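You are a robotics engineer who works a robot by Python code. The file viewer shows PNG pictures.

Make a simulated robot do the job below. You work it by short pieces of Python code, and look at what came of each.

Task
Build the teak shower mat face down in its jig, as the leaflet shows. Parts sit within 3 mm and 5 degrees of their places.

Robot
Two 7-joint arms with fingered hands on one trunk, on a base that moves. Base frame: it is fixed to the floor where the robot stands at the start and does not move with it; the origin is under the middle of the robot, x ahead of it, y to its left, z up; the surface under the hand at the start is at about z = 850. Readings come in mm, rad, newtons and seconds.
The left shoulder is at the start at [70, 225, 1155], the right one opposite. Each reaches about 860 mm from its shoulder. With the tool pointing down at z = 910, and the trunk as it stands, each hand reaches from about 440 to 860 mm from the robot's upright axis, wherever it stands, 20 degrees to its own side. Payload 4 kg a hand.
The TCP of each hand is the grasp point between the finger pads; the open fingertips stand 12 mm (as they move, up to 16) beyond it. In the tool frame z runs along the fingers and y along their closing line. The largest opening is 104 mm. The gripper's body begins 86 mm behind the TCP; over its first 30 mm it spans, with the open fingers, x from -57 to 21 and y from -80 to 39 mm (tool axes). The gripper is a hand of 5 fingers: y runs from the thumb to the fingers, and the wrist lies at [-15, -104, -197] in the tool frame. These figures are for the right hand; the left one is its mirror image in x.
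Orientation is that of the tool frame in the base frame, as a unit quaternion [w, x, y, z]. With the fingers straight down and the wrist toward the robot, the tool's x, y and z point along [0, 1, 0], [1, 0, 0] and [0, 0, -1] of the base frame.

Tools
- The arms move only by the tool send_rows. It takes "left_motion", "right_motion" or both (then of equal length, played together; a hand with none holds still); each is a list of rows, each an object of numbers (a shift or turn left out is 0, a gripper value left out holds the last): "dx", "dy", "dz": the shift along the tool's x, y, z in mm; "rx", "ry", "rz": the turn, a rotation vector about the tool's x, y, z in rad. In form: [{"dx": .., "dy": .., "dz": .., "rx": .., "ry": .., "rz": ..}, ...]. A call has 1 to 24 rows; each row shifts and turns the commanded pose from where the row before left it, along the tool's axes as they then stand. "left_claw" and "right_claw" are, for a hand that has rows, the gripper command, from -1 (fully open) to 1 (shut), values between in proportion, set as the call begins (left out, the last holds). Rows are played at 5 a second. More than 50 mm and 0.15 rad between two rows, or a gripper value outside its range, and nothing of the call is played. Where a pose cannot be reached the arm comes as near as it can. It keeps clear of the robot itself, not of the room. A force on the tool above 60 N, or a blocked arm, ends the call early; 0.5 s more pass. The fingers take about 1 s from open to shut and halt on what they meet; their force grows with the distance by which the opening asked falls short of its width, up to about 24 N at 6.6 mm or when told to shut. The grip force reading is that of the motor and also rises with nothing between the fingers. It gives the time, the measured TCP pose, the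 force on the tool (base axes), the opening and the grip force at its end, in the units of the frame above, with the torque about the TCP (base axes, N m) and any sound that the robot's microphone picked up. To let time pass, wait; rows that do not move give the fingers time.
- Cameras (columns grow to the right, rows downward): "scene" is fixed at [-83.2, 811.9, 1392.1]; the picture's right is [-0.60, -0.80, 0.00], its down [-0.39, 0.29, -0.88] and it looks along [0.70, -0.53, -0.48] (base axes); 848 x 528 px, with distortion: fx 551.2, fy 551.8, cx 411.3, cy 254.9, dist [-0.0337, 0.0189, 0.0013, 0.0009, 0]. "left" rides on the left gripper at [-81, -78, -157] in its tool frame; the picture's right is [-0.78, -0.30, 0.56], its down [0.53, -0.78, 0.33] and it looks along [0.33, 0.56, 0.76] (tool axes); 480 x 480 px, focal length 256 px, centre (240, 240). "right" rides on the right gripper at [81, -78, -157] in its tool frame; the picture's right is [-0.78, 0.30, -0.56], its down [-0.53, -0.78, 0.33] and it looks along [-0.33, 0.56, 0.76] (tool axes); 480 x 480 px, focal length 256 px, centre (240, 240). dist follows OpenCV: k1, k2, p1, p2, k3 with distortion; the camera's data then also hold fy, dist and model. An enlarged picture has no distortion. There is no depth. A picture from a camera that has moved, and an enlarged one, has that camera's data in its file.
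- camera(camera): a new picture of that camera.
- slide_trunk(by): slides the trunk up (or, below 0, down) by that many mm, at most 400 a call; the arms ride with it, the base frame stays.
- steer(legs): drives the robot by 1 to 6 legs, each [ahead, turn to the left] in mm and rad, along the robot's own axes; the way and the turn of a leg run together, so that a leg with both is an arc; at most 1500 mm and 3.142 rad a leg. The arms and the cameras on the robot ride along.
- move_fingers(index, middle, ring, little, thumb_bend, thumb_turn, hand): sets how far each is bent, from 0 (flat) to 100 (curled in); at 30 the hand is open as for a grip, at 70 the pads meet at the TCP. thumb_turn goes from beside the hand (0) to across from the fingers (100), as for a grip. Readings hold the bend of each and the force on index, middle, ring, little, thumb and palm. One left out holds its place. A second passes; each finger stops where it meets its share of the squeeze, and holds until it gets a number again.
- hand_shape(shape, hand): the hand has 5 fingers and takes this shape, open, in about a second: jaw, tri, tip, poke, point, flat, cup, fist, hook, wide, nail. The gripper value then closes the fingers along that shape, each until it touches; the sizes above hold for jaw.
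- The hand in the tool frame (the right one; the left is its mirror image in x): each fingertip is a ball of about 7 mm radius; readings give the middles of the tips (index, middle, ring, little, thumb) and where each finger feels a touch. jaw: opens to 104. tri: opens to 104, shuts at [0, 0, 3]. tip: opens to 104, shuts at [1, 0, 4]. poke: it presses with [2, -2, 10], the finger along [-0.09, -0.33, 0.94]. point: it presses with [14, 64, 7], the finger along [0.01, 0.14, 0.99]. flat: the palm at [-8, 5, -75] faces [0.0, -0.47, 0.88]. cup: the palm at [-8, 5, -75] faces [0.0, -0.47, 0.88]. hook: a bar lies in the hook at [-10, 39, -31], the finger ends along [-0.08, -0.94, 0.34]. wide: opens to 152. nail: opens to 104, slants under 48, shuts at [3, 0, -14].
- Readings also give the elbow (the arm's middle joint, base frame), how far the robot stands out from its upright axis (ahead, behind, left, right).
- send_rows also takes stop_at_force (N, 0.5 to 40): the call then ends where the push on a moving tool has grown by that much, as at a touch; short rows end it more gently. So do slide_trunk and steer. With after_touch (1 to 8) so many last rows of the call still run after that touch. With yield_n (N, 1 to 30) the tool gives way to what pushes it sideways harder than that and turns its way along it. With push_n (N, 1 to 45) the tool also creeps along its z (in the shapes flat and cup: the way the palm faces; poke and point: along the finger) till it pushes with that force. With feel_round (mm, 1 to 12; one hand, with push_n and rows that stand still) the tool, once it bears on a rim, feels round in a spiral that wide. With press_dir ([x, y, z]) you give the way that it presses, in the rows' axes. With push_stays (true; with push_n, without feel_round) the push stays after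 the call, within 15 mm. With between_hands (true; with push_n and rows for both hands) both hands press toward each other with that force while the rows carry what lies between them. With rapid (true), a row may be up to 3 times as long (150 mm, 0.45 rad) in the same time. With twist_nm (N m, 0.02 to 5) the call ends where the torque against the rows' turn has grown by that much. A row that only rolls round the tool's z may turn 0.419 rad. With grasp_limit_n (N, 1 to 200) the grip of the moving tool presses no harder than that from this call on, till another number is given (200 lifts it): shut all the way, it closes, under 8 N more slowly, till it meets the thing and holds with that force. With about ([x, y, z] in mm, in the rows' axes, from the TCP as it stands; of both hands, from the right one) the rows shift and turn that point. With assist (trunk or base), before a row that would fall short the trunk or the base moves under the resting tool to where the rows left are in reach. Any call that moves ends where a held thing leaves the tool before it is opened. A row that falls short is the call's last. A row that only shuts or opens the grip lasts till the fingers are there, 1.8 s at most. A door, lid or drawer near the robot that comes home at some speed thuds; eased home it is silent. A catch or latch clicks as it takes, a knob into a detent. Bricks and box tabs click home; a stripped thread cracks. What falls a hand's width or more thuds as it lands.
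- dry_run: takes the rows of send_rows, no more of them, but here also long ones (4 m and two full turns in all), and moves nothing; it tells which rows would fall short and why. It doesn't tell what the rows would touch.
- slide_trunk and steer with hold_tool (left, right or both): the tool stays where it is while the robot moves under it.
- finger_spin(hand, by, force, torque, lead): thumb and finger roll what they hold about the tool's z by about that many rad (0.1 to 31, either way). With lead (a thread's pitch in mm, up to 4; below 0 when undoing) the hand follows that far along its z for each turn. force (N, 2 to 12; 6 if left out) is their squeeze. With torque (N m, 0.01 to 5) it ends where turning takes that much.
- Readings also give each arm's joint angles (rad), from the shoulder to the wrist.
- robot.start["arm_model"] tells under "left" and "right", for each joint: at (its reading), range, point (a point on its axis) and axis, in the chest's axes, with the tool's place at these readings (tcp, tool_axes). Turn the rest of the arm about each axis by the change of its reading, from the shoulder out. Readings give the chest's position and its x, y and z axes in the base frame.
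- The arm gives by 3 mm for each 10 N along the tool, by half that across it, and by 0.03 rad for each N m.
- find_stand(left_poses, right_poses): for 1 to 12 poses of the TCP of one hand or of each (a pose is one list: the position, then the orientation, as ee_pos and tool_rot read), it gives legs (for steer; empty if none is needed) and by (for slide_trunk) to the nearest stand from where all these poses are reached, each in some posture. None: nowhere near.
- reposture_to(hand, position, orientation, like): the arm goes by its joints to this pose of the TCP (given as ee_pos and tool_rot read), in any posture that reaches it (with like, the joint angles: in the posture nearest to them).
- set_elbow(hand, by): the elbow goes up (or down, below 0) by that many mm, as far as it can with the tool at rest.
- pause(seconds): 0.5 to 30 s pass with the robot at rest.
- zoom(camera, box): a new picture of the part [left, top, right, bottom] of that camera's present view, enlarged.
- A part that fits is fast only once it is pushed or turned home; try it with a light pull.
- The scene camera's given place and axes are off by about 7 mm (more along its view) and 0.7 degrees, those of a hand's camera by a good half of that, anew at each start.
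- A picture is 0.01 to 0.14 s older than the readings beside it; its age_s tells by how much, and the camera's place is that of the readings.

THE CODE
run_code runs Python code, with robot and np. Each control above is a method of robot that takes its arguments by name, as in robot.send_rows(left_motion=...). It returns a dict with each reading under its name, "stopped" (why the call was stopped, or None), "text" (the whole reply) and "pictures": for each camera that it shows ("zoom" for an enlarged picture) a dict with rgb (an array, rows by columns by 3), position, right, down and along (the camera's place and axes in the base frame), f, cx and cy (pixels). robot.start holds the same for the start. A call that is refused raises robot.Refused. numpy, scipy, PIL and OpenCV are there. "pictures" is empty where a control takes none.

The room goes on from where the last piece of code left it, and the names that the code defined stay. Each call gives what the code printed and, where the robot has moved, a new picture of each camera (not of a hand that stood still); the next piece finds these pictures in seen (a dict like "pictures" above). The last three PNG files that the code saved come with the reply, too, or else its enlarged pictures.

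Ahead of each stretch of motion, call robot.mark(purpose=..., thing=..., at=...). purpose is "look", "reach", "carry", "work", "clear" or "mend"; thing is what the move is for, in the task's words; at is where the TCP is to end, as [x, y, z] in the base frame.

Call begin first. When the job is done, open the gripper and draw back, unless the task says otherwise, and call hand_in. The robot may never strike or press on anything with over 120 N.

Request:
begin()

```text
The code runs in /workdir/runs/start0.
t: 0.0
left_ee_pos: [433.3, 317.4, 1159.2]
left_tool_rot: [-0.001, 0.707, 0.707, 0.0]
left_contact_force: [0.1, -0.1, 1.1]
left_moment: [-0.01, 0.02, 0.01]
left_opening: 103.8
left_gripper_force: 0.1
left_shape: jaw
left_bend: [30.0, 30.0, 30.0, 30.0, 30.0, 97.0]
left_finger forces: [0.1, 0.0, 0.1, 0.0, 0.0, 0.0]
left_fingertips: [[-5.9, 57.8, 2.9], [10.2, 59.9, 3.7], [28.0, 60.5, -0.4], [42.9, 58.1, -18.2], [0.1, -59.0, 1.4]]
left_joint angles: [1.26, 1.075, -0.393, 2.129, 1.358, -2.011, 0.757]
left_elbow: [229.1, 513.3, 1125.0]
right_ee_pos: [491.5, -133.9, 1179.5]
right_tool_rot: [0.001, 0.707, 0.707, 0.0]
right_contact_force: [0.3, 0.1, -0.6]
right_moment: [0.02, -0.01, -0.03]
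right_opening: 103.9
right_gripper_force: 0.1
right_shape: jaw
right_bend: [30.0, 30.0, 30.0, 30.0, 30.0, 97.0]
right_finger forces: [0.1, 0.1, 0.0, 0.0, 0.0, 0.1]
right_fingertips: [[6.0, 57.9, 3.3], [-10.8, 58.3, 4.2], [-27.5, 59.4, 0.1], [-43.1, 56.7, -19.1], [0.6, -59.2, 2.0]]
right_joint angles: [1.728, 0.635, -1.004, 1.946, -1.857, 1.941, -1.997]
right_elbow: [340.1, -406.5, 1211.1]
trunk travel left (down, up): [-650.0, 290.0]
robot x, y, heading: [-2.5, 0.9, 0.002]
stands out: [567.0, 270.0, 593.0, 483.0]
chest position: [1.3, -0.3, 1155.4]
chest axes: [[1.0, 0.0, -0.0002], [0.0, 1.0, -0.0001], [0.0002, 0.0001, 1.0]]
at 0 s; pictures: scene, right, left
```

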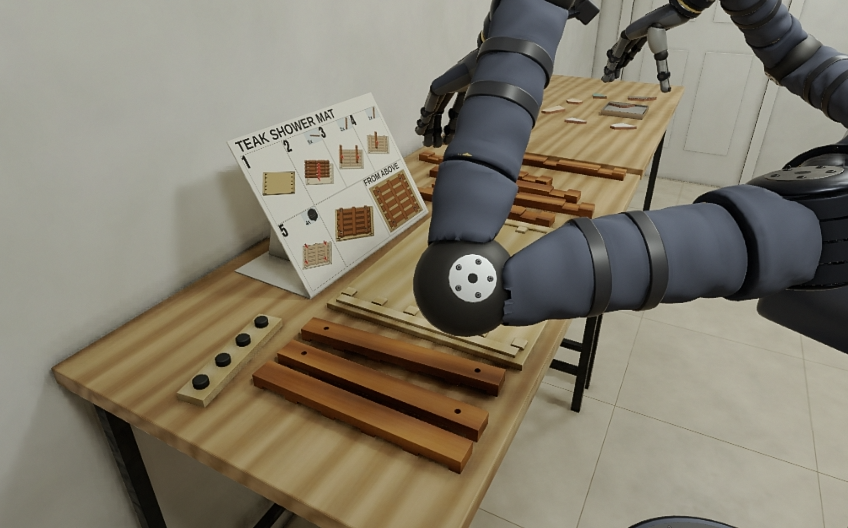

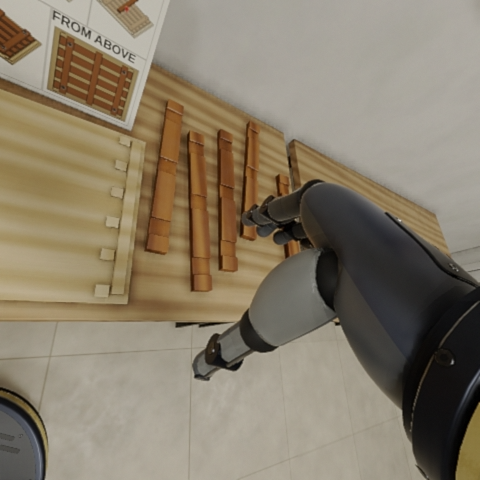

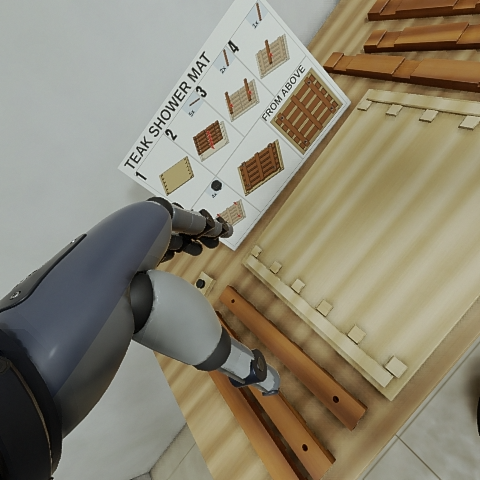

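```python
from PIL import Image
import json
print(robot.start.keys())
print(robot.start['arm_model'])
for k,v in robot.start['pictures'].items():
    print(k,{a:b for a,b in v.items() if a!='rgb'})
r=robot.zoom(camera='scene',box=[220,85,440,305])
r=robot.zoom(camera='left',box=[110,0,360,250])
r=robot.zoom(camera='right',box=[0,0,160,160])
```

```text
dict_keys(['stopped', 'text', 't', 'left_ee_pos', 'left_tool_rot', 'left_contact_force', 'left_moment', 'left_opening', 'left_gripper_force', 'left_shape', 'left_bend', 'left_finger forces', 'left_fingertips', 'left_joint angles', 'left_elbow', 'right_ee_pos', 'right_tool_rot', 'right_contact_force', 'right_moment', 'right_opening', 'right_gripper_force', 'right_shape', 'right_bend', 'right_finger forces', 'right_fingertips', 'right_joint angles', 'right_elbow', 'trunk travel left (down, up)', 'robot x, y, heading', 'stands out', 'chest position', 'chest axes', 'pictures', 'arm_model'])
{'left': {'at': [1.25978, 1.07547, -0.39218, 2.12983, 1.35717, -2.00992, 0.75677], 'range': [[-1.15192, 2.96706], [-0.40143, 2.56563], [-2.56563, 2.56563], [0.03491, 2.51327], [-2.86234, 2.86234], [-2.00713, 2.00713], [-3.00197, 3.00197]], 'point': [[69.8, 154.9, 0.1], [69.8, 224.9, 0.1], [114.6, 312.0, -14.3], [231.2, 511.6, -32.3], [272.2, 463.0, 46.4], [329.3, 332.2, 201.5], [362.3, 332.2, 157.6]], 'axis': [[0.0, -1.0, -0.0001], [0.3059, -0.0001, 0.9521], [-0.4526, -0.8798, 0.1454], [0.6571, -0.4392, -0.6126], [-0.271, 0.6207, -0.7357], [-0.5482, -0.7278, -0.4121], [-0.6009, 0.0001, 0.7993]], 'slides': [False, False, False, False, False, False, False], 'tcp': [433.5, 317.1, 4.2], 'tool_axes': [[-0.0008, 1.0, -0.0007], [1.0, 0.0008, -0.0011], [-0.0011, -0.0007, -1.0]]}, 'right': {'at': [1.72875, 0.63582, -1.00409, 1.94691, -1.85668, 1.94028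, -1.99613], 'range': [[-1.15192, 2.96706], [-0.40143, 2.56563], [-2.56563, 2.56563], [0.03491, 2.51327], [-2.86234, 2.86234], [-2.00713, 2.00713], [-3.00197, 3.00197]], 'point': [[69.8, -155.1, 0.1], [69.8, -225.1, 0.1], [148.5, -283.9, 12.6], [340.2, -407.5, 54.0], [366.9, -329.3, 112.5], [385.8, -150.2, 222.1], [418.9, -150.2, 178.2]], 'axis': [[0.0, -1.0, -0.0001], [0.1575, 0.0001, -0.9875], [0.7946, -0.5938, 0.1266], [-0.4477, -0.432, 0.7829], [0.0897, 0.8494, 0.52], [-0.7273, 0.4126, -0.5484], [0.6021, 0.0, -0.7985]], 'slides': [False, False, False, False, False, False, False], 'tcp': [490.3, -135.2, 24.9], 'tool_axes': [[-0.0001, 1.0, 0.0], [1.0, 0.0001, 0.0003], [0.0003, 0.0, -1.0]]}}
scene {'position': array([ -83.2,  811.9, 1392.1]), 'right': array([-0.6028, -0.7979,  0.    ]), 'down': array([-0.3859,  0.2915, -0.8753]), 'along': array([ 0.6984, -0.5276, -0.4836]), 'f': 551.2, 'cx': 411.3, 'cy': 254.9, 'fy': 551.8, 'dist': array([-0.0337,  0.0189,  0.0013,  0.0009,  0.    ]), 'model': 'radial', 'age_s': 0.024}
right {'position': array([ 412.6,  -51.8, 1335.7]), 'right': array([ 0.2959, -0.7761,  0.5568]), 'down': array([-0.7769, -0.5347, -0.3324]), 'along': array([ 0.5558, -0.3342, -0.7612]), 'f': 255.7, 'cx': 240.0, 'cy': 240.0, 'age_s': 0.037}
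left {'position': array([ 356.5,  236.1, 1316.5]), 'right': array([-0.2958, -0.7768, -0.5559]), 'down': array([-0.7783,  0.5334, -0.3313]), 'along': array([ 0.5538,  0.3346, -0.7624]), 'f': 255.7, 'cx': 240.0, 'cy': 240.0, 'age_s': 0.02}
at 0 s; pictures: 002_zoom.png, 003_zoom.png, 004_zoom.png
```

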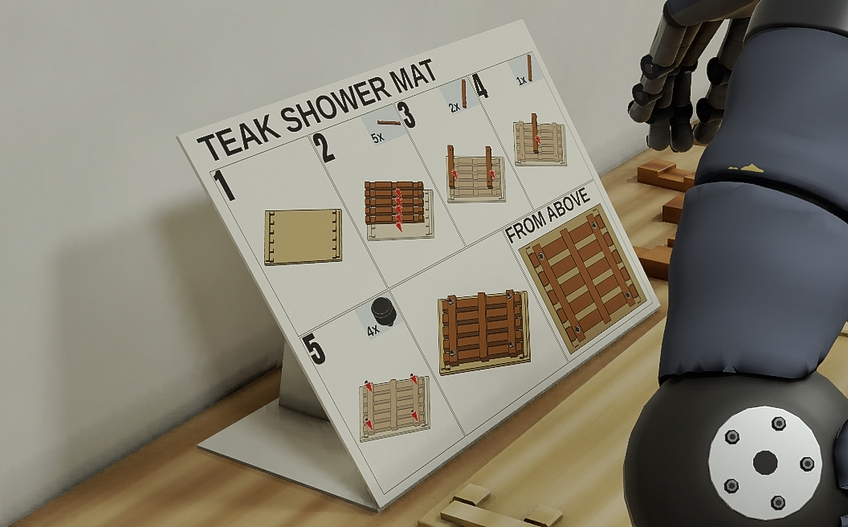

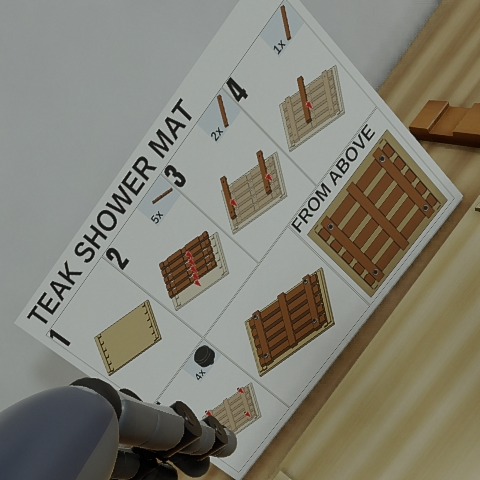

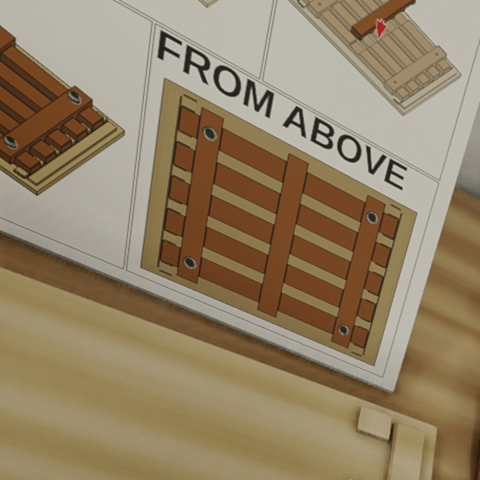

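```python
r=robot.zoom(camera='scene',box=[295,120,345,195])
r=robot.zoom(camera='scene',box=[330,105,400,180])
r=robot.zoom(camera='scene',box=[290,195,390,275])
```

```text
at 0 s; pictures: 005_zoom.png, 006_zoom.png, 007_zoom.png
```

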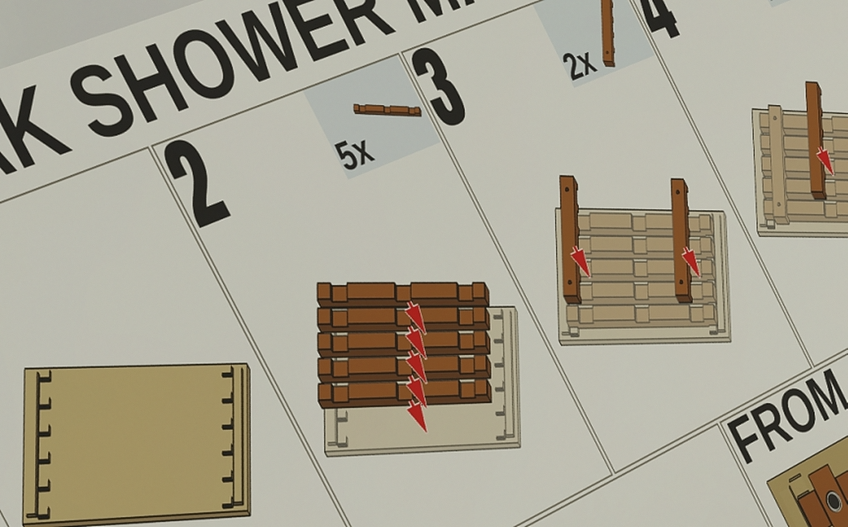

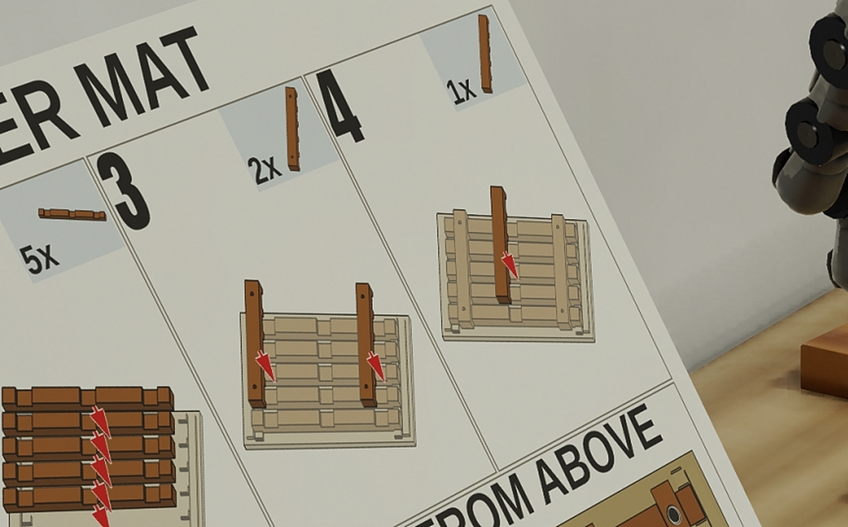

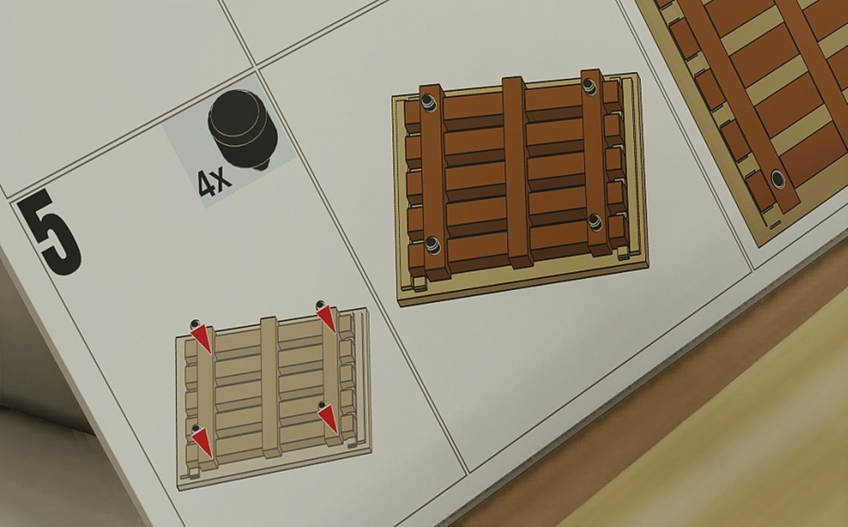

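```python
r=robot.zoom(camera='scene',box=[160,290,350,420])
r=robot.zoom(camera='scene',box=[240,270,550,490])
r=robot.zoom(camera='right',box=[110,90,330,310])
```

```text
at 0 s; pictures: 008_zoom.png, 009_zoom.png, 010_zoom.png
```

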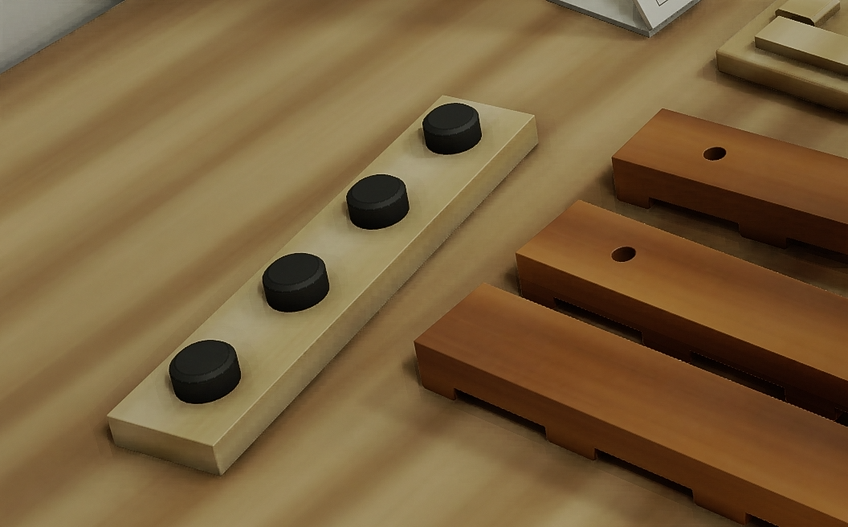

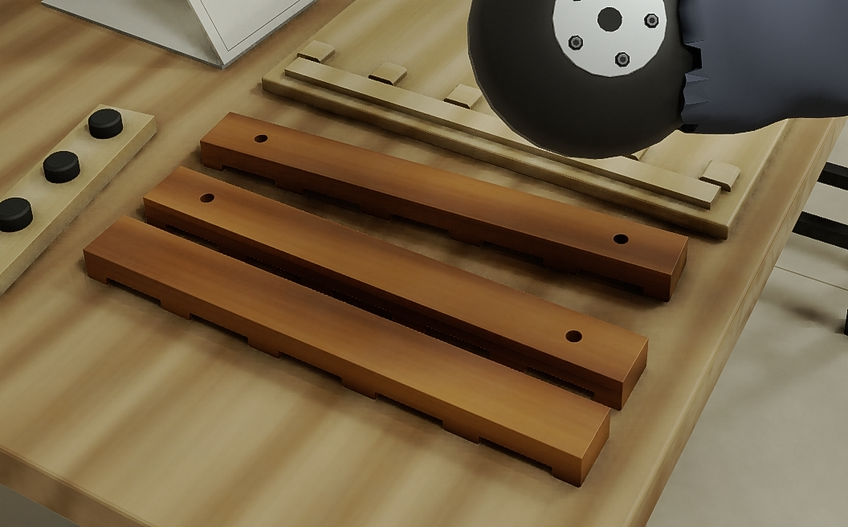

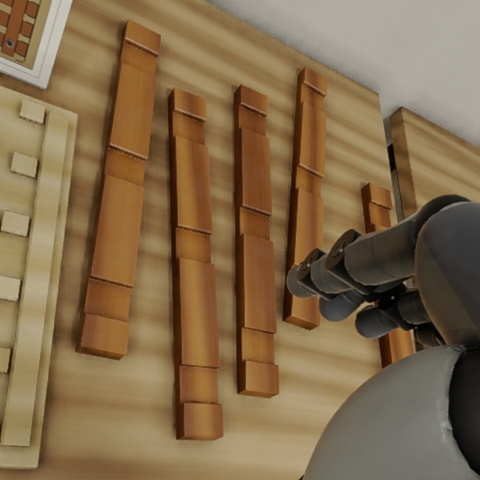

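```python
import cv2
from scipy.spatial.transform import Rotation as Rot
np.set_printoptions(precision=2,suppress=True,linewidth=150)
def proj(p,P):
    P=np.asarray(P,float); d=P-p['position']
    x=d@p['right']; y=d@p['down']; z=d@p['along']
    x=x/z; y=y/z
    if p.get('dist') is not None:
        k1,k2,p1,p2,k3=p['dist']; r2=x*x+y*y
        s=1+k1*r2+k2*r2**2+k3*r2**3
        x,y=x*s+2*p1*x*y+p2*(r2+2*x*x), y*s+p1*(r2+2*y*y)+2*p2*x*y
    u=p['f']*x+p['cx']; v=p.get('fy',p['f'])*y+p['cy']
    u=np.where(z>1,u,-1e4)
    return np.stack([u,v],-1)
def ray(p,uv):
    x=(uv[0]-p['cx'])/p['f']; y=(uv[1]-p['cy'])/p.get('fy',p['f'])
    if p.get('dist') is not None:
        q=cv2.undistortPoints(np.array([[[x,y]]],float),np.eye(3),np.array(p['dist'],float))[0,0]; x,y=q
    d=x*p['right']+y*p['down']+p['along']
    return d/np.linalg.norm(d)
def hit(p,uv,z):
    d=ray(p,uv); return p['position']+d*(z-p['position'][2])/d[2]
def tri(*obs):
    A=np.zeros((3,3));b=np.zeros(3)
    for p,uv in obs:
        d=ray(p,uv);M=np.eye(3)-np.outer(d,d);A+=M;b+=M@p['position']
    X=np.linalg.solve(A,b)
    return X,[round(float(np.linalg.norm(np.cross(X-p['position'],ray(p,uv)))),2) for p,uv in obs]
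def ortho(p,z,xr,yr,s=1.0,grid=50,name=None):
    # picture: up=+x, left=+y
    xs=np.arange(xr[1],xr[0],-1/s); ys=np.arange(yr[1],yr[0],-1/s)
    X,Y=np.meshgrid(xs,ys,indexing='ij')
    uv=proj(p,np.stack([X,Y,np.full_like(X,z)],-1)).astype(np.float32)
    im=cv2.remap(np.ascontiguousarray(p['rgb']),uv[...,0],uv[...,1],cv2.INTER_CUBIC)
    if grid:
        ov=im.copy()
        for x in range(int(np.ceil(xr[0]/grid)*grid),int(xr[1])+1,grid):
            r=int(round((xr[1]-x)*s)); cv2.line(ov,(0,r),(im.shape[1],r),(0,255,255),1); cv2.putText(im,str(x),(2,r-2),0,0.4,(255,255,255),1);cv2.putText(ov,str(x),(2,r-2),0,0.4,(255,255,255),1)
        for y in range(int(np.ceil(yr[0]/grid)*grid),int(yr[1])+1,grid):
            c=int(round((yr[1]-y)*s)); cv2.line(ov,(c,0),(c,im.shape[0]),(0,255,255),1); cv2.putText(im,str(y),(c+2,12),0,0.4,(255,255,255),1);cv2.putText(ov,str(y),(c+2,12),0,0.4,(255,255,255),1)
        im=cv2.addWeighted(im,0.7,ov,0.3,0)
    if name: Image.fromarray(im).save(name)
    return im
S0=robot.start['pictures']
for k in S0: ortho(S0[k],860,(300,950),(-700,650),0.9,name=f'o_{k}.png')
```

```text
at 0 s; pictures: o_scene.png, o_right.png, o_left.png
```

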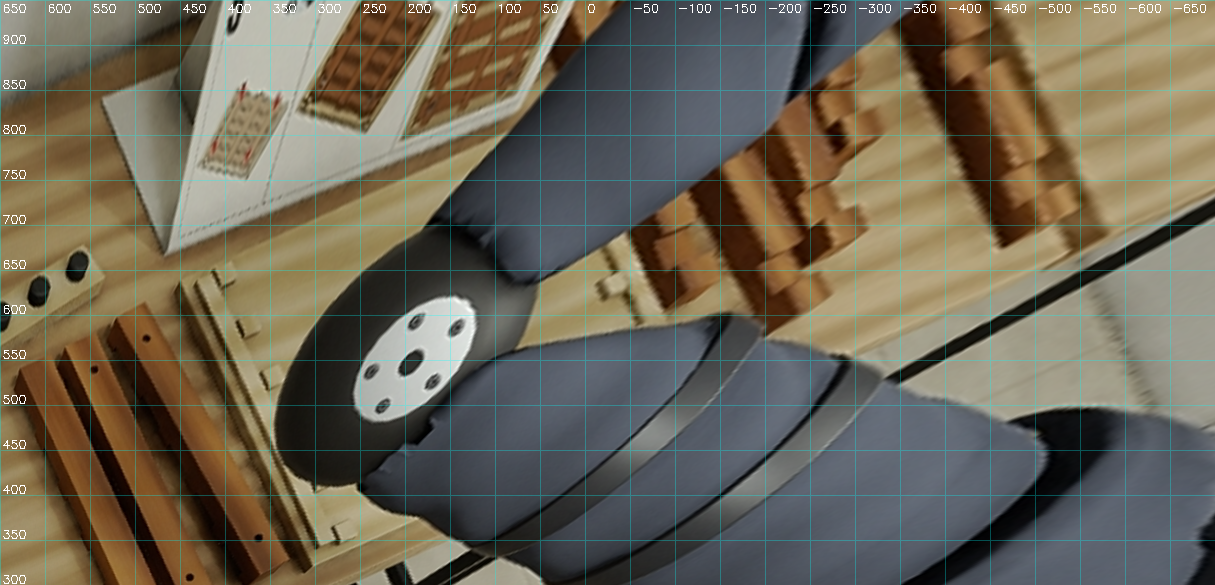

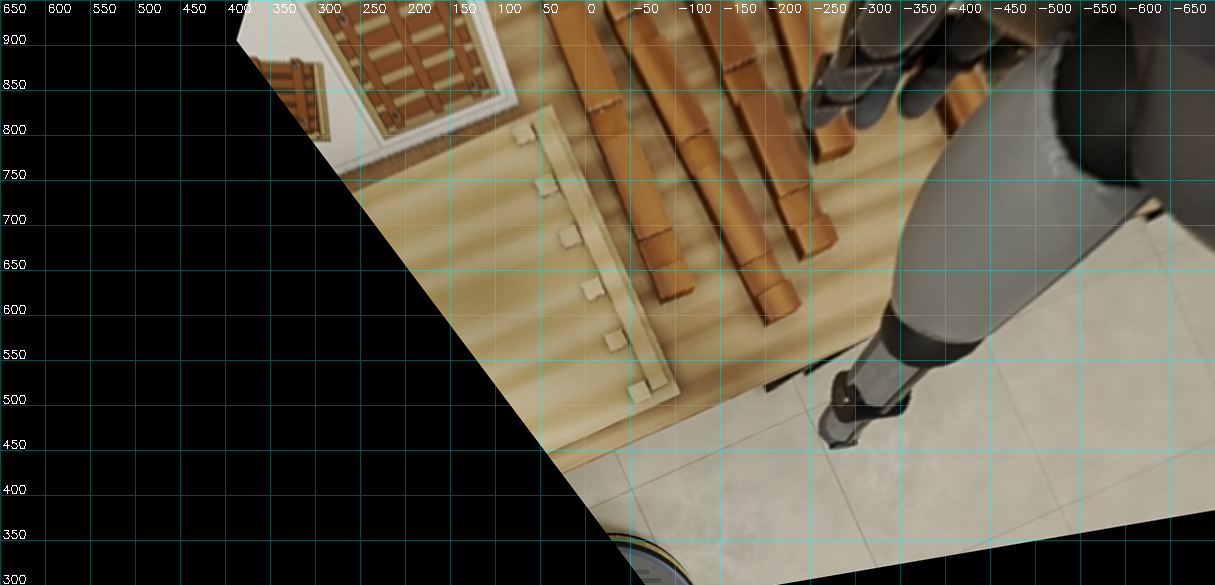

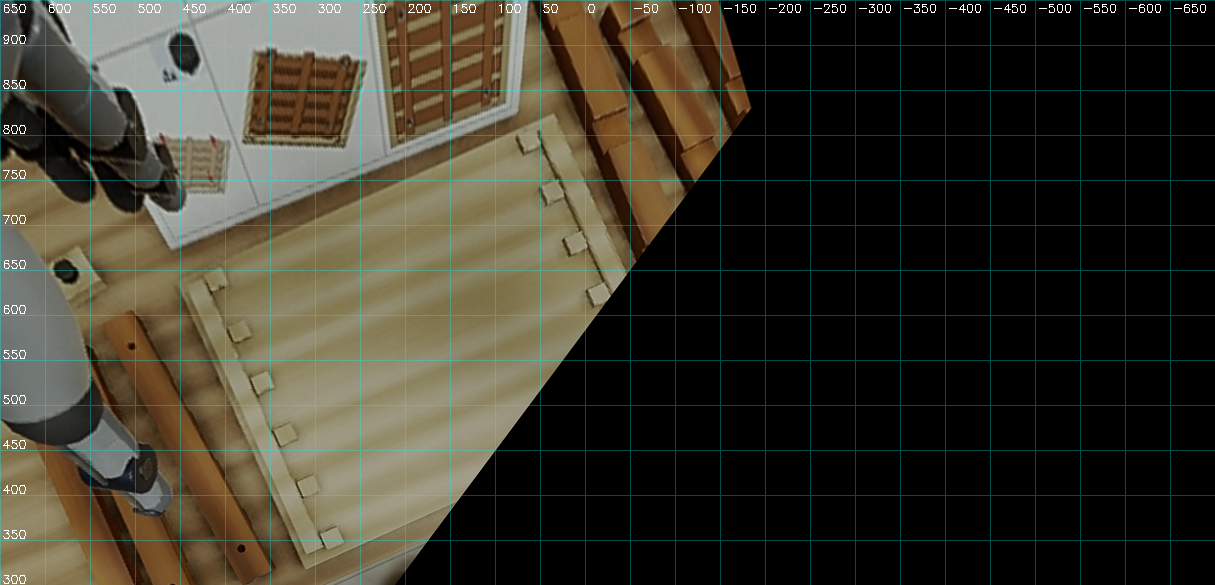

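```python
TH=np.radians(23.5)
def Rz(a): return np.array([[np.cos(a),-np.sin(a),0],[np.sin(a),np.cos(a),0],[0,0,1]])
RT=Rz(TH)
def T2B(p): return np.asarray(p,float)@RT.T
def B2T(p): return np.asarray(p,float)@RT
def zm(cam,box):
    return robot.zoom(camera=cam,box=[int(b) for b in box])['pictures']['zoom']
def tiles(cam,box=None,n=120):
    W,H=(848,528) if cam=='scene' else (480,480)
    if box is None: box=[0,0,W,H]
    w=n*W/H; out=[]
    nx=max(1,int(np.ceil((box[2]-box[0])/(w*0.9)))); ny=max(1,int(np.ceil((box[3]-box[1])/(n*0.9))))
    for x in np.linspace(box[0],max(box[0],box[2]-w),nx):
        for y in np.linspace(box[1],max(box[1],box[3]-n),ny):
            out.append(zm(cam,[x,y,min(W,x+w),min(H,y+n)]))
    return out
def orthoT(ps,z,ur,vr,s=2.0,grid=50,name=None,alpha=0.25):
    if isinstance(ps,dict): ps=[ps]
    us=ur[1]-np.arange(int((ur[1]-ur[0])*s))/s; vs=vr[1]-np.arange(int((vr[1]-vr[0])*s))/s
    U,V=np.meshgrid(us,vs,indexing='ij')
    P=T2B(np.stack([U,V,np.full_like(U,z)],-1))
    im=np.zeros(U.shape+(3,),np.uint8); best=np.full(U.shape,-1e9)
    for p in ps:
        uv=proj(p,P).astype(np.float32); H,W=p['rgb'].shape[:2]
        m=np.minimum(np.minimum(uv[...,0],W-1-uv[...,0]),np.minimum(uv[...,1],H-1-uv[...,1]))
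        sc=np.where(m>0,m+p['f'],-1e9)
        if (sc>best).any():
            t=cv2.remap(np.ascontiguousarray(p['rgb']),uv[...,0],uv[...,1],cv2.INTER_CUBIC)
            k=sc>best; im[k]=t[k]; best[k]=sc[k]
    if grid:
        ov=im.copy()
        for x in range(int(np.ceil(ur[0]/grid)*grid),int(ur[1])+1,grid):
            r=int(round((ur[1]-x)*s)); cv2.line(ov,(0,r),(im.shape[1],r),(0,255,255),1)
            for q in (im,ov): cv2.putText(q,str(x),(2,r-2),0,0.4,(255,255,255),1)
        for y in range(int(np.ceil(vr[0]/grid)*grid),int(vr[1])+1,grid):
            c=int(round((vr[1]-y)*s)); cv2.line(ov,(c,0),(c,im.shape[0]),(0,255,255),1)
            for q in (im,ov): cv2.putText(q,str(y),(c+2,12),0,0.4,(255,255,255),1)
        im=cv2.addWeighted(im,1-alpha,ov,alpha,0)
    if name: Image.fromarray(im).save(name)
    return im
Z0={'left':tiles('left',[150,0,480,480]),'right':tiles('right',[0,60,340,340]),'scene':tiles('scene',[160,130,660,490])}
print({k:v for k,v in Z0['left'][0].items() if k!='rgb'})
orthoT(Z0['left'],870,(370,850),(-350,480),1.6,name='a.png')
orthoT(Z0['right'],870,(370,1000),(-850,-100),1.6,name='b.png')
orthoT(Z0['scene'],870,(370,900),(-50,550),1.8,name='c.png');
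```

```text
{'position': array([ 356.5,  236.1, 1316.5]), 'right': array([-0.3 , -0.78, -0.56]), 'down': array([-0.78,  0.53, -0.33]), 'along': array([ 0.55,  0.33, -0.76]), 'f': 1022.7, 'cx': 360.0, 'cy': 960.0, 'age_s': 0.02}
at 0 s; pictures: a.png, b.png, c.png
```

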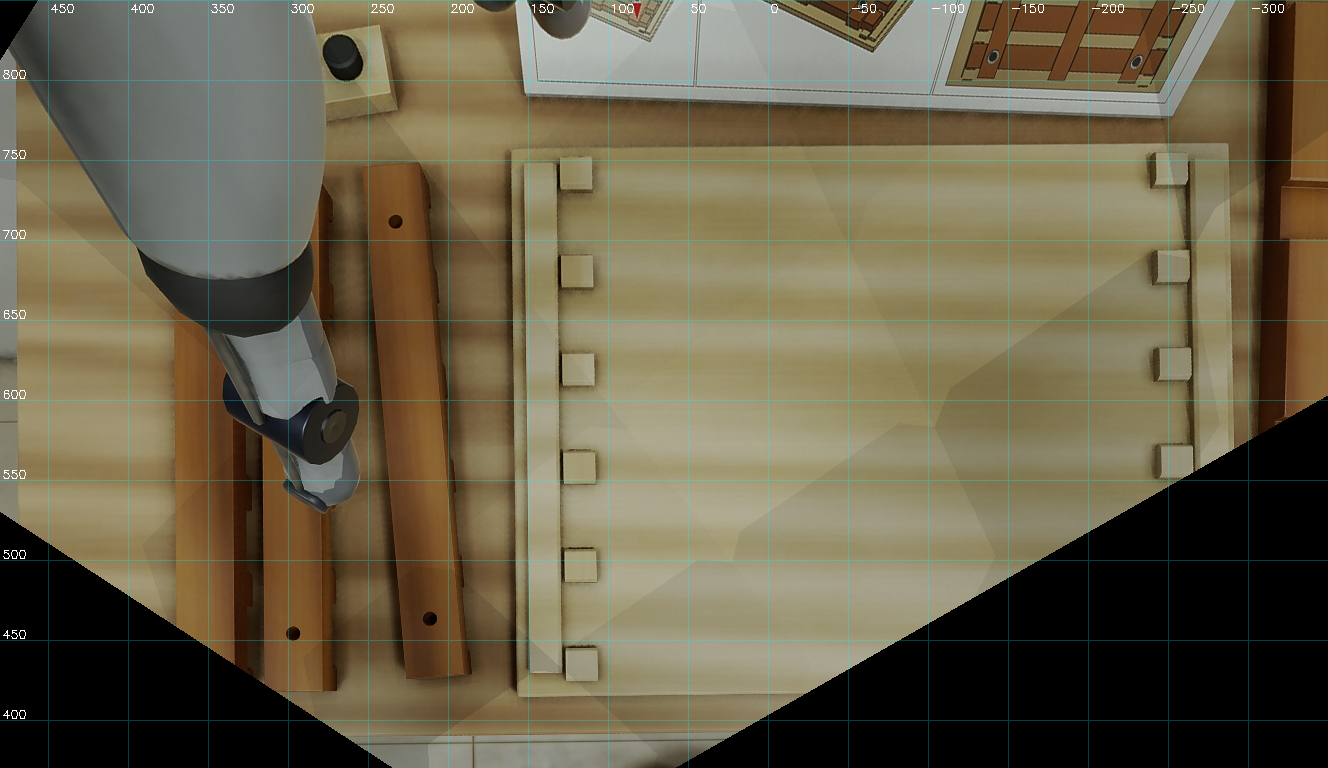

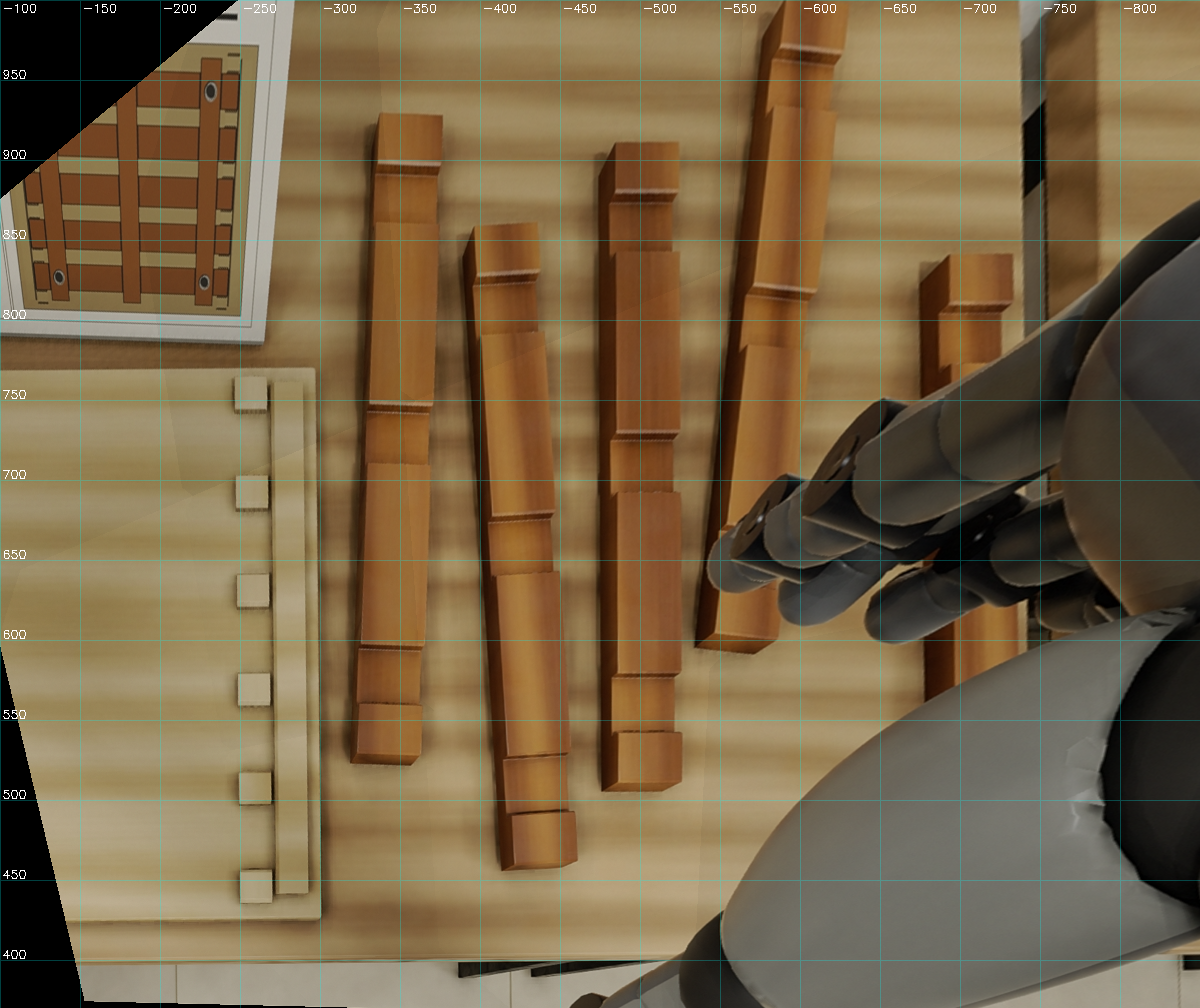

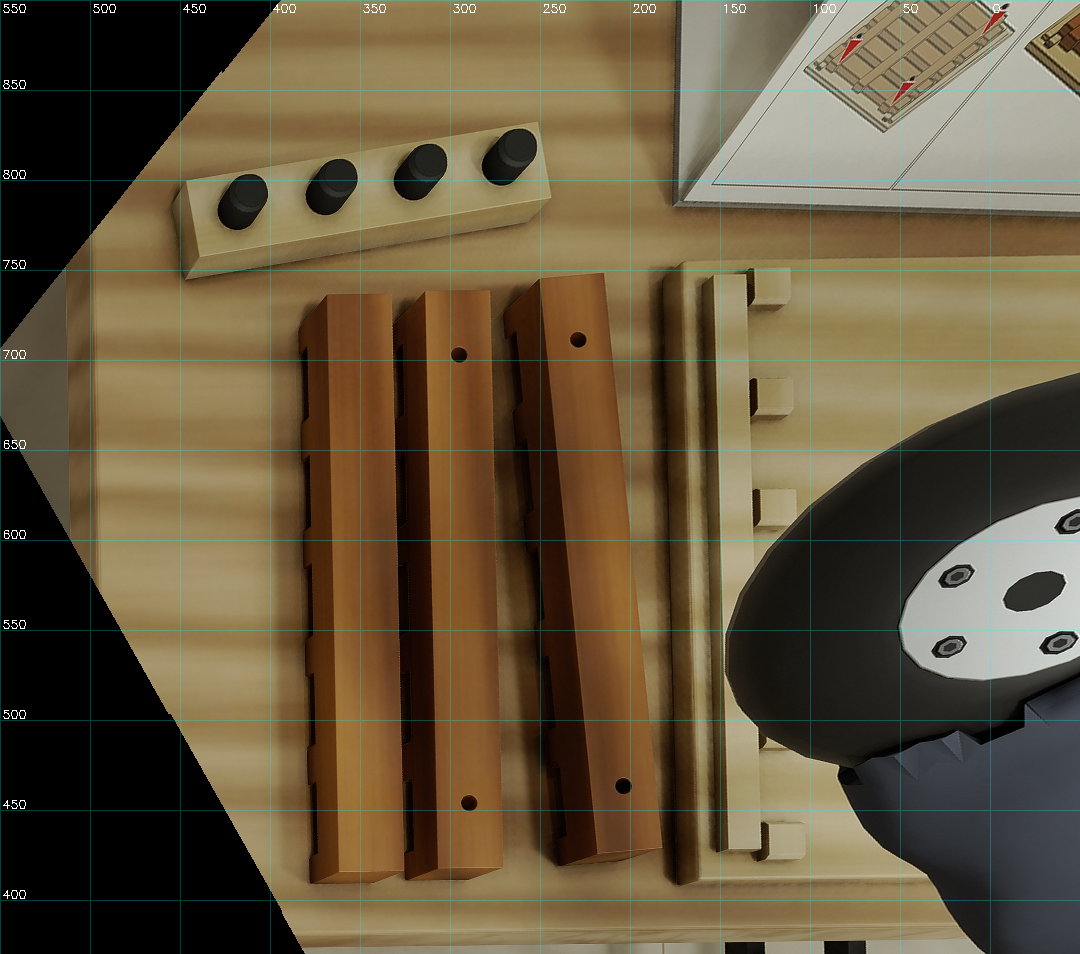

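```python
TH=np.radians(24.1); RT=Rz(TH)
a=zm('scene',[325,280,395,324])
b=zm('scene',[475,325,545,375])
c=zm('scene',[500,150,640,235])
```

```text
at 0 s; pictures: 055_zoom.png, 056_zoom.png, 057_zoom.png
```

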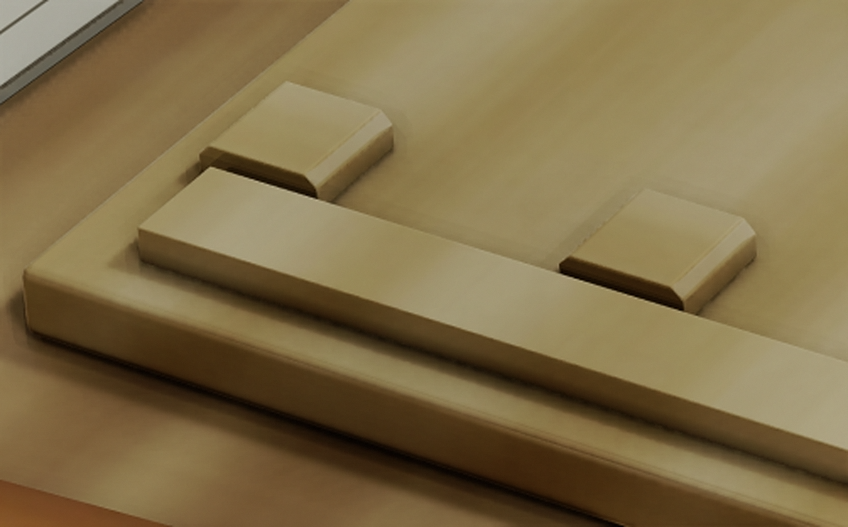

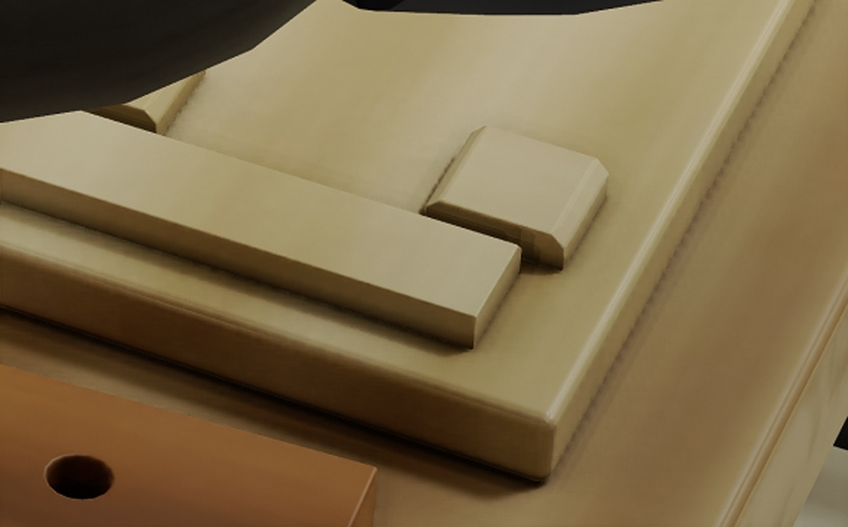

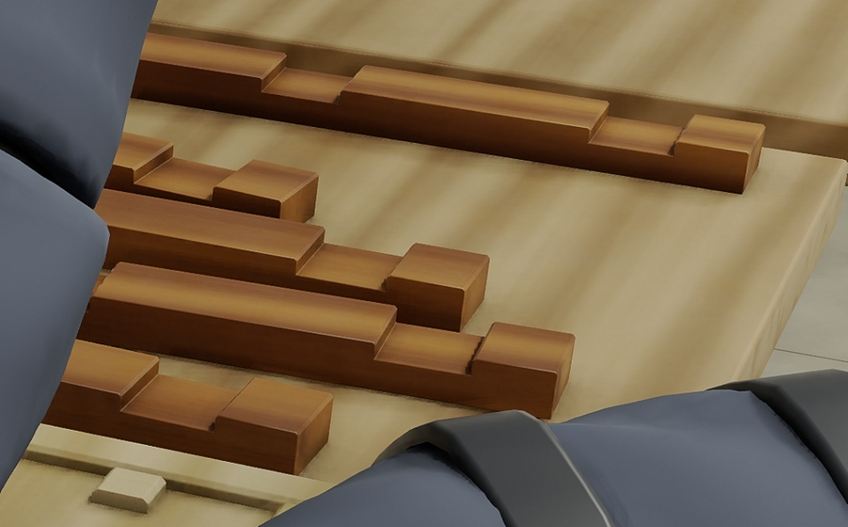

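```python
def height(p,bot,top,zb):
    B=hit(p,bot,zb); zs=np.arange(zb,zb+60,0.05)
    uv=proj(p,np.stack([np.full_like(zs,B[0]),np.full_like(zs,B[1]),zs],-1))
    i=np.argmin(np.linalg.norm(uv-np.array(top),axis=1)); return round(zs[i]-zb,1),B2T(B)
print('plate',height(a,(27,335),(25,270),850),height(b,(548,482),(552,418),850))
print('rail',height(a,(140,262),(138,231),862),height(b,(473,348),(476,316),862))
print('block',height(b,(562,269),(560,232),862))
print('slat',height(c,(296,475),(300,433),850),height(c,(551,419),(557,372),850),height(c,(742,194),(750,152),850))
d=zm('scene',[430,390,510,480])
e=zm('scene',[170,350,250,410])
f=zm('scene',[245,345,335,415])
```

```text
plate (np.float64(11.2), array([765.29, 152.62, 850.  ])) (np.float64(11.4), array([415.63, 146.34, 850.  ]))
rail (np.float64(5.3), array([750.86, 143.57, 862.  ])) (np.float64(5.7), array([430.69, 138.12, 862.  ]))
block (np.float64(6.5), array([425.4 , 115.15, 862.  ]))
slat (np.float64(17.1), array([ 519.61, -344.65,  850.  ])) (np.float64(19.6), array([ 447.76, -440.18,  850.  ])) (np.float64(19.8), array([ 427.59, -721.97,  850.  ]))
at 0 s; pictures: 058_zoom.png, 059_zoom.png, 060_zoom.png
```

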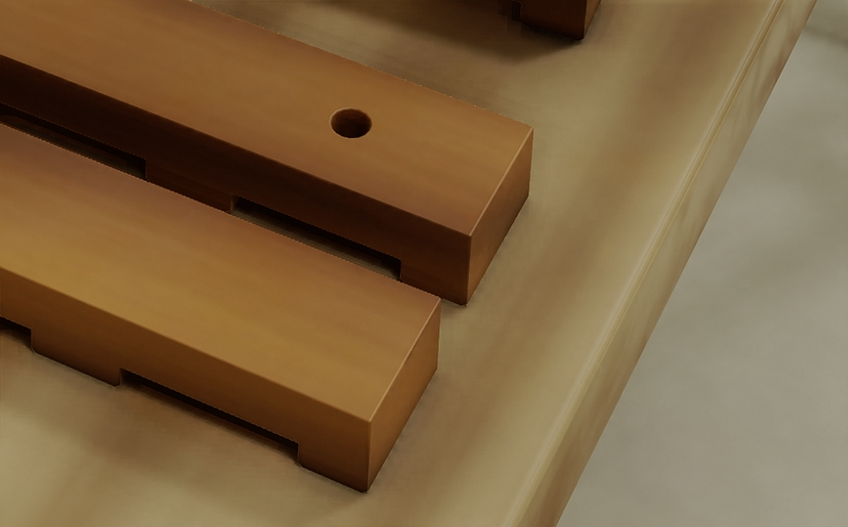

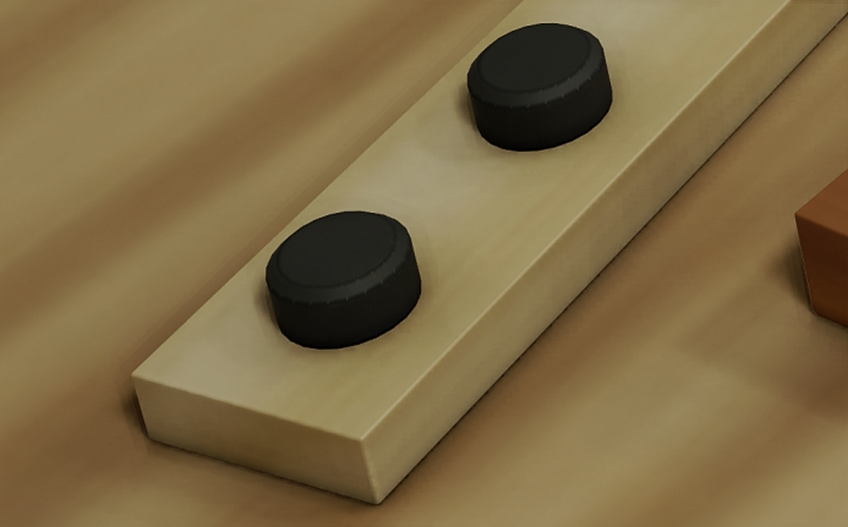

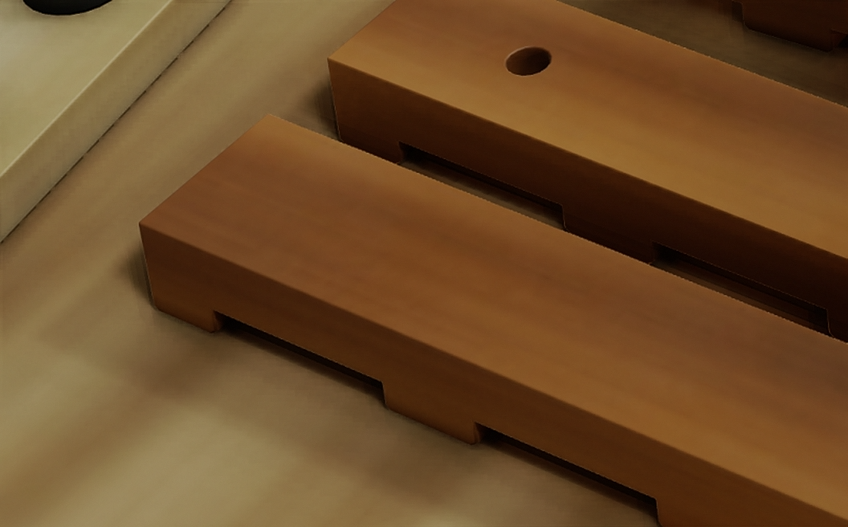

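```python
print('batten',height(d,(366,491),(370,421),850),height(d,(467,305),(470,236),850),height(f,(155,308),(140,223),850),'notch',height(d,(297,463),(298,444),850),height(f,(217,331),(214,311),850))
print('holder',height(e,(378,503),(362,440),850))
AM=robot.start['arm_model']
def fk(hand,q):
    m=AM[hand]; R=np.eye(3); t=np.zeros(3); pts=[];axs=[]
    for i in range(7):
        ax=np.array(m['axis'][i]);ax/=np.linalg.norm(ax); p=np.array(m['point'][i])
        pts.append(R@p+t);axs.append(R@ax)
        Ri=Rot.from_rotvec(ax*(q[i]-m['at'][i])).as_matrix()
        t=R@(p-Ri@p)+t; R=R@Ri
    return R@np.array(m['tcp'])+t, R@np.array(m['tool_axes']).T, np.array(pts),np.array(axs)
def ik(hand,p,Rd,q0,marg=0.08):
    rg=np.array(AM[hand]['range']); lo=rg[:,0]+marg; hi=rg[:,1]-marg
    q=np.clip(np.array(q0,float),lo,hi)
    for it in range(120):
        x,R,pts,axs=fk(hand,q)
        er=np.r_[(p-x)/300,Rot.from_matrix(Rd@R.T).as_rotvec()]
        if np.linalg.norm(er)<1e-3: break
        J=np.r_[np.cross(axs,x-pts).T/300,axs.T]
        w=np.ones(7)
        for k in range(3):
            Jw=J*w; dq=w*(Jw.T@np.linalg.solve(Jw@Jw.T+1e-3*np.eye(6),er))
            bad=((q<=lo+1e-6)&(dq<0))|((q>=hi-1e-6)&(dq>0))
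            if not bad.any():break
            w[bad]=0
        dq*=min(1,0.25/max(1e-9,np.abs(dq).max())); q=np.clip(q+dq,lo,hi)
    return q,np.linalg.norm(er)
R0=np.array([[0,1,0],[1,0,0],[0,0,-1.]]).T
def Rtool(yawT,pitch=0):  # yaw in table frame (deg)
    return Rz(TH+np.radians(yawT))@R0@Rot.from_rotvec([np.radians(pitch),0,0]).as_matrix()
def quat(R):
    x,y,z,w=Rot.from_matrix(R).as_quat(); return [w,x,y,z]
def Rq(q): return Rot.from_quat([q[1],q[2],q[3],q[0]]).as_matrix()
def pose(pT,yaw): return [float(v) for v in list(T2B(pT))+quat(Rtool(yaw))]
slats=[(727,-351,-2),(660,-427,3.5),(710,-504,0),(795,-585,-5),(635,-712,0)]
slots=[467,528,590,651,712]
P=[pose((u,v,862),90+a) for u,v,a in slats]+[pose((u,-63,875),0) for u in (467,712)]
print(robot.find_stand(right_poses=P)['text'])
P2=[pose((u,v,862),-90) for u,v in [(587,222),(578,352),(590,88),(590,-214)]]
print(robot.find_stand(left_poses=P2)['text'])
print(robot.find_stand(left_poses=P2,right_poses=P)['text'])
print(robot.find_stand(right_poses=P[:3]+P[5:])['text'])
```

```text
batten (np.float64(20.5), array([419.33, 357.81, 850.  ])) (np.float64(20.7), array([420.21, 303.03, 850.  ])) (np.float64(20.9), array([739.1 , 361.74, 850.  ])) notch (np.float64(5.6), array([434.6 , 358.33, 850.  ])) (np.float64(4.9), array([724.44, 360.84, 850.  ]))
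holder (np.float64(13.1), array([768.46, 426.75, 850.  ]))
legs: [[0.0, -0.464], [335.4, 0.0], [0.0, 1.511]]
by: 0.0
legs: [[75.0, 0.0]]
by: 0.0
legs: [[375.0, 0.0], [0.0, 0.524]]
by: 200.0
legs: [[0.0, -0.321], [237.2, 0.0], [0.0, 0.845]]
by: 0.0
at 0 s; pictures: scene
```

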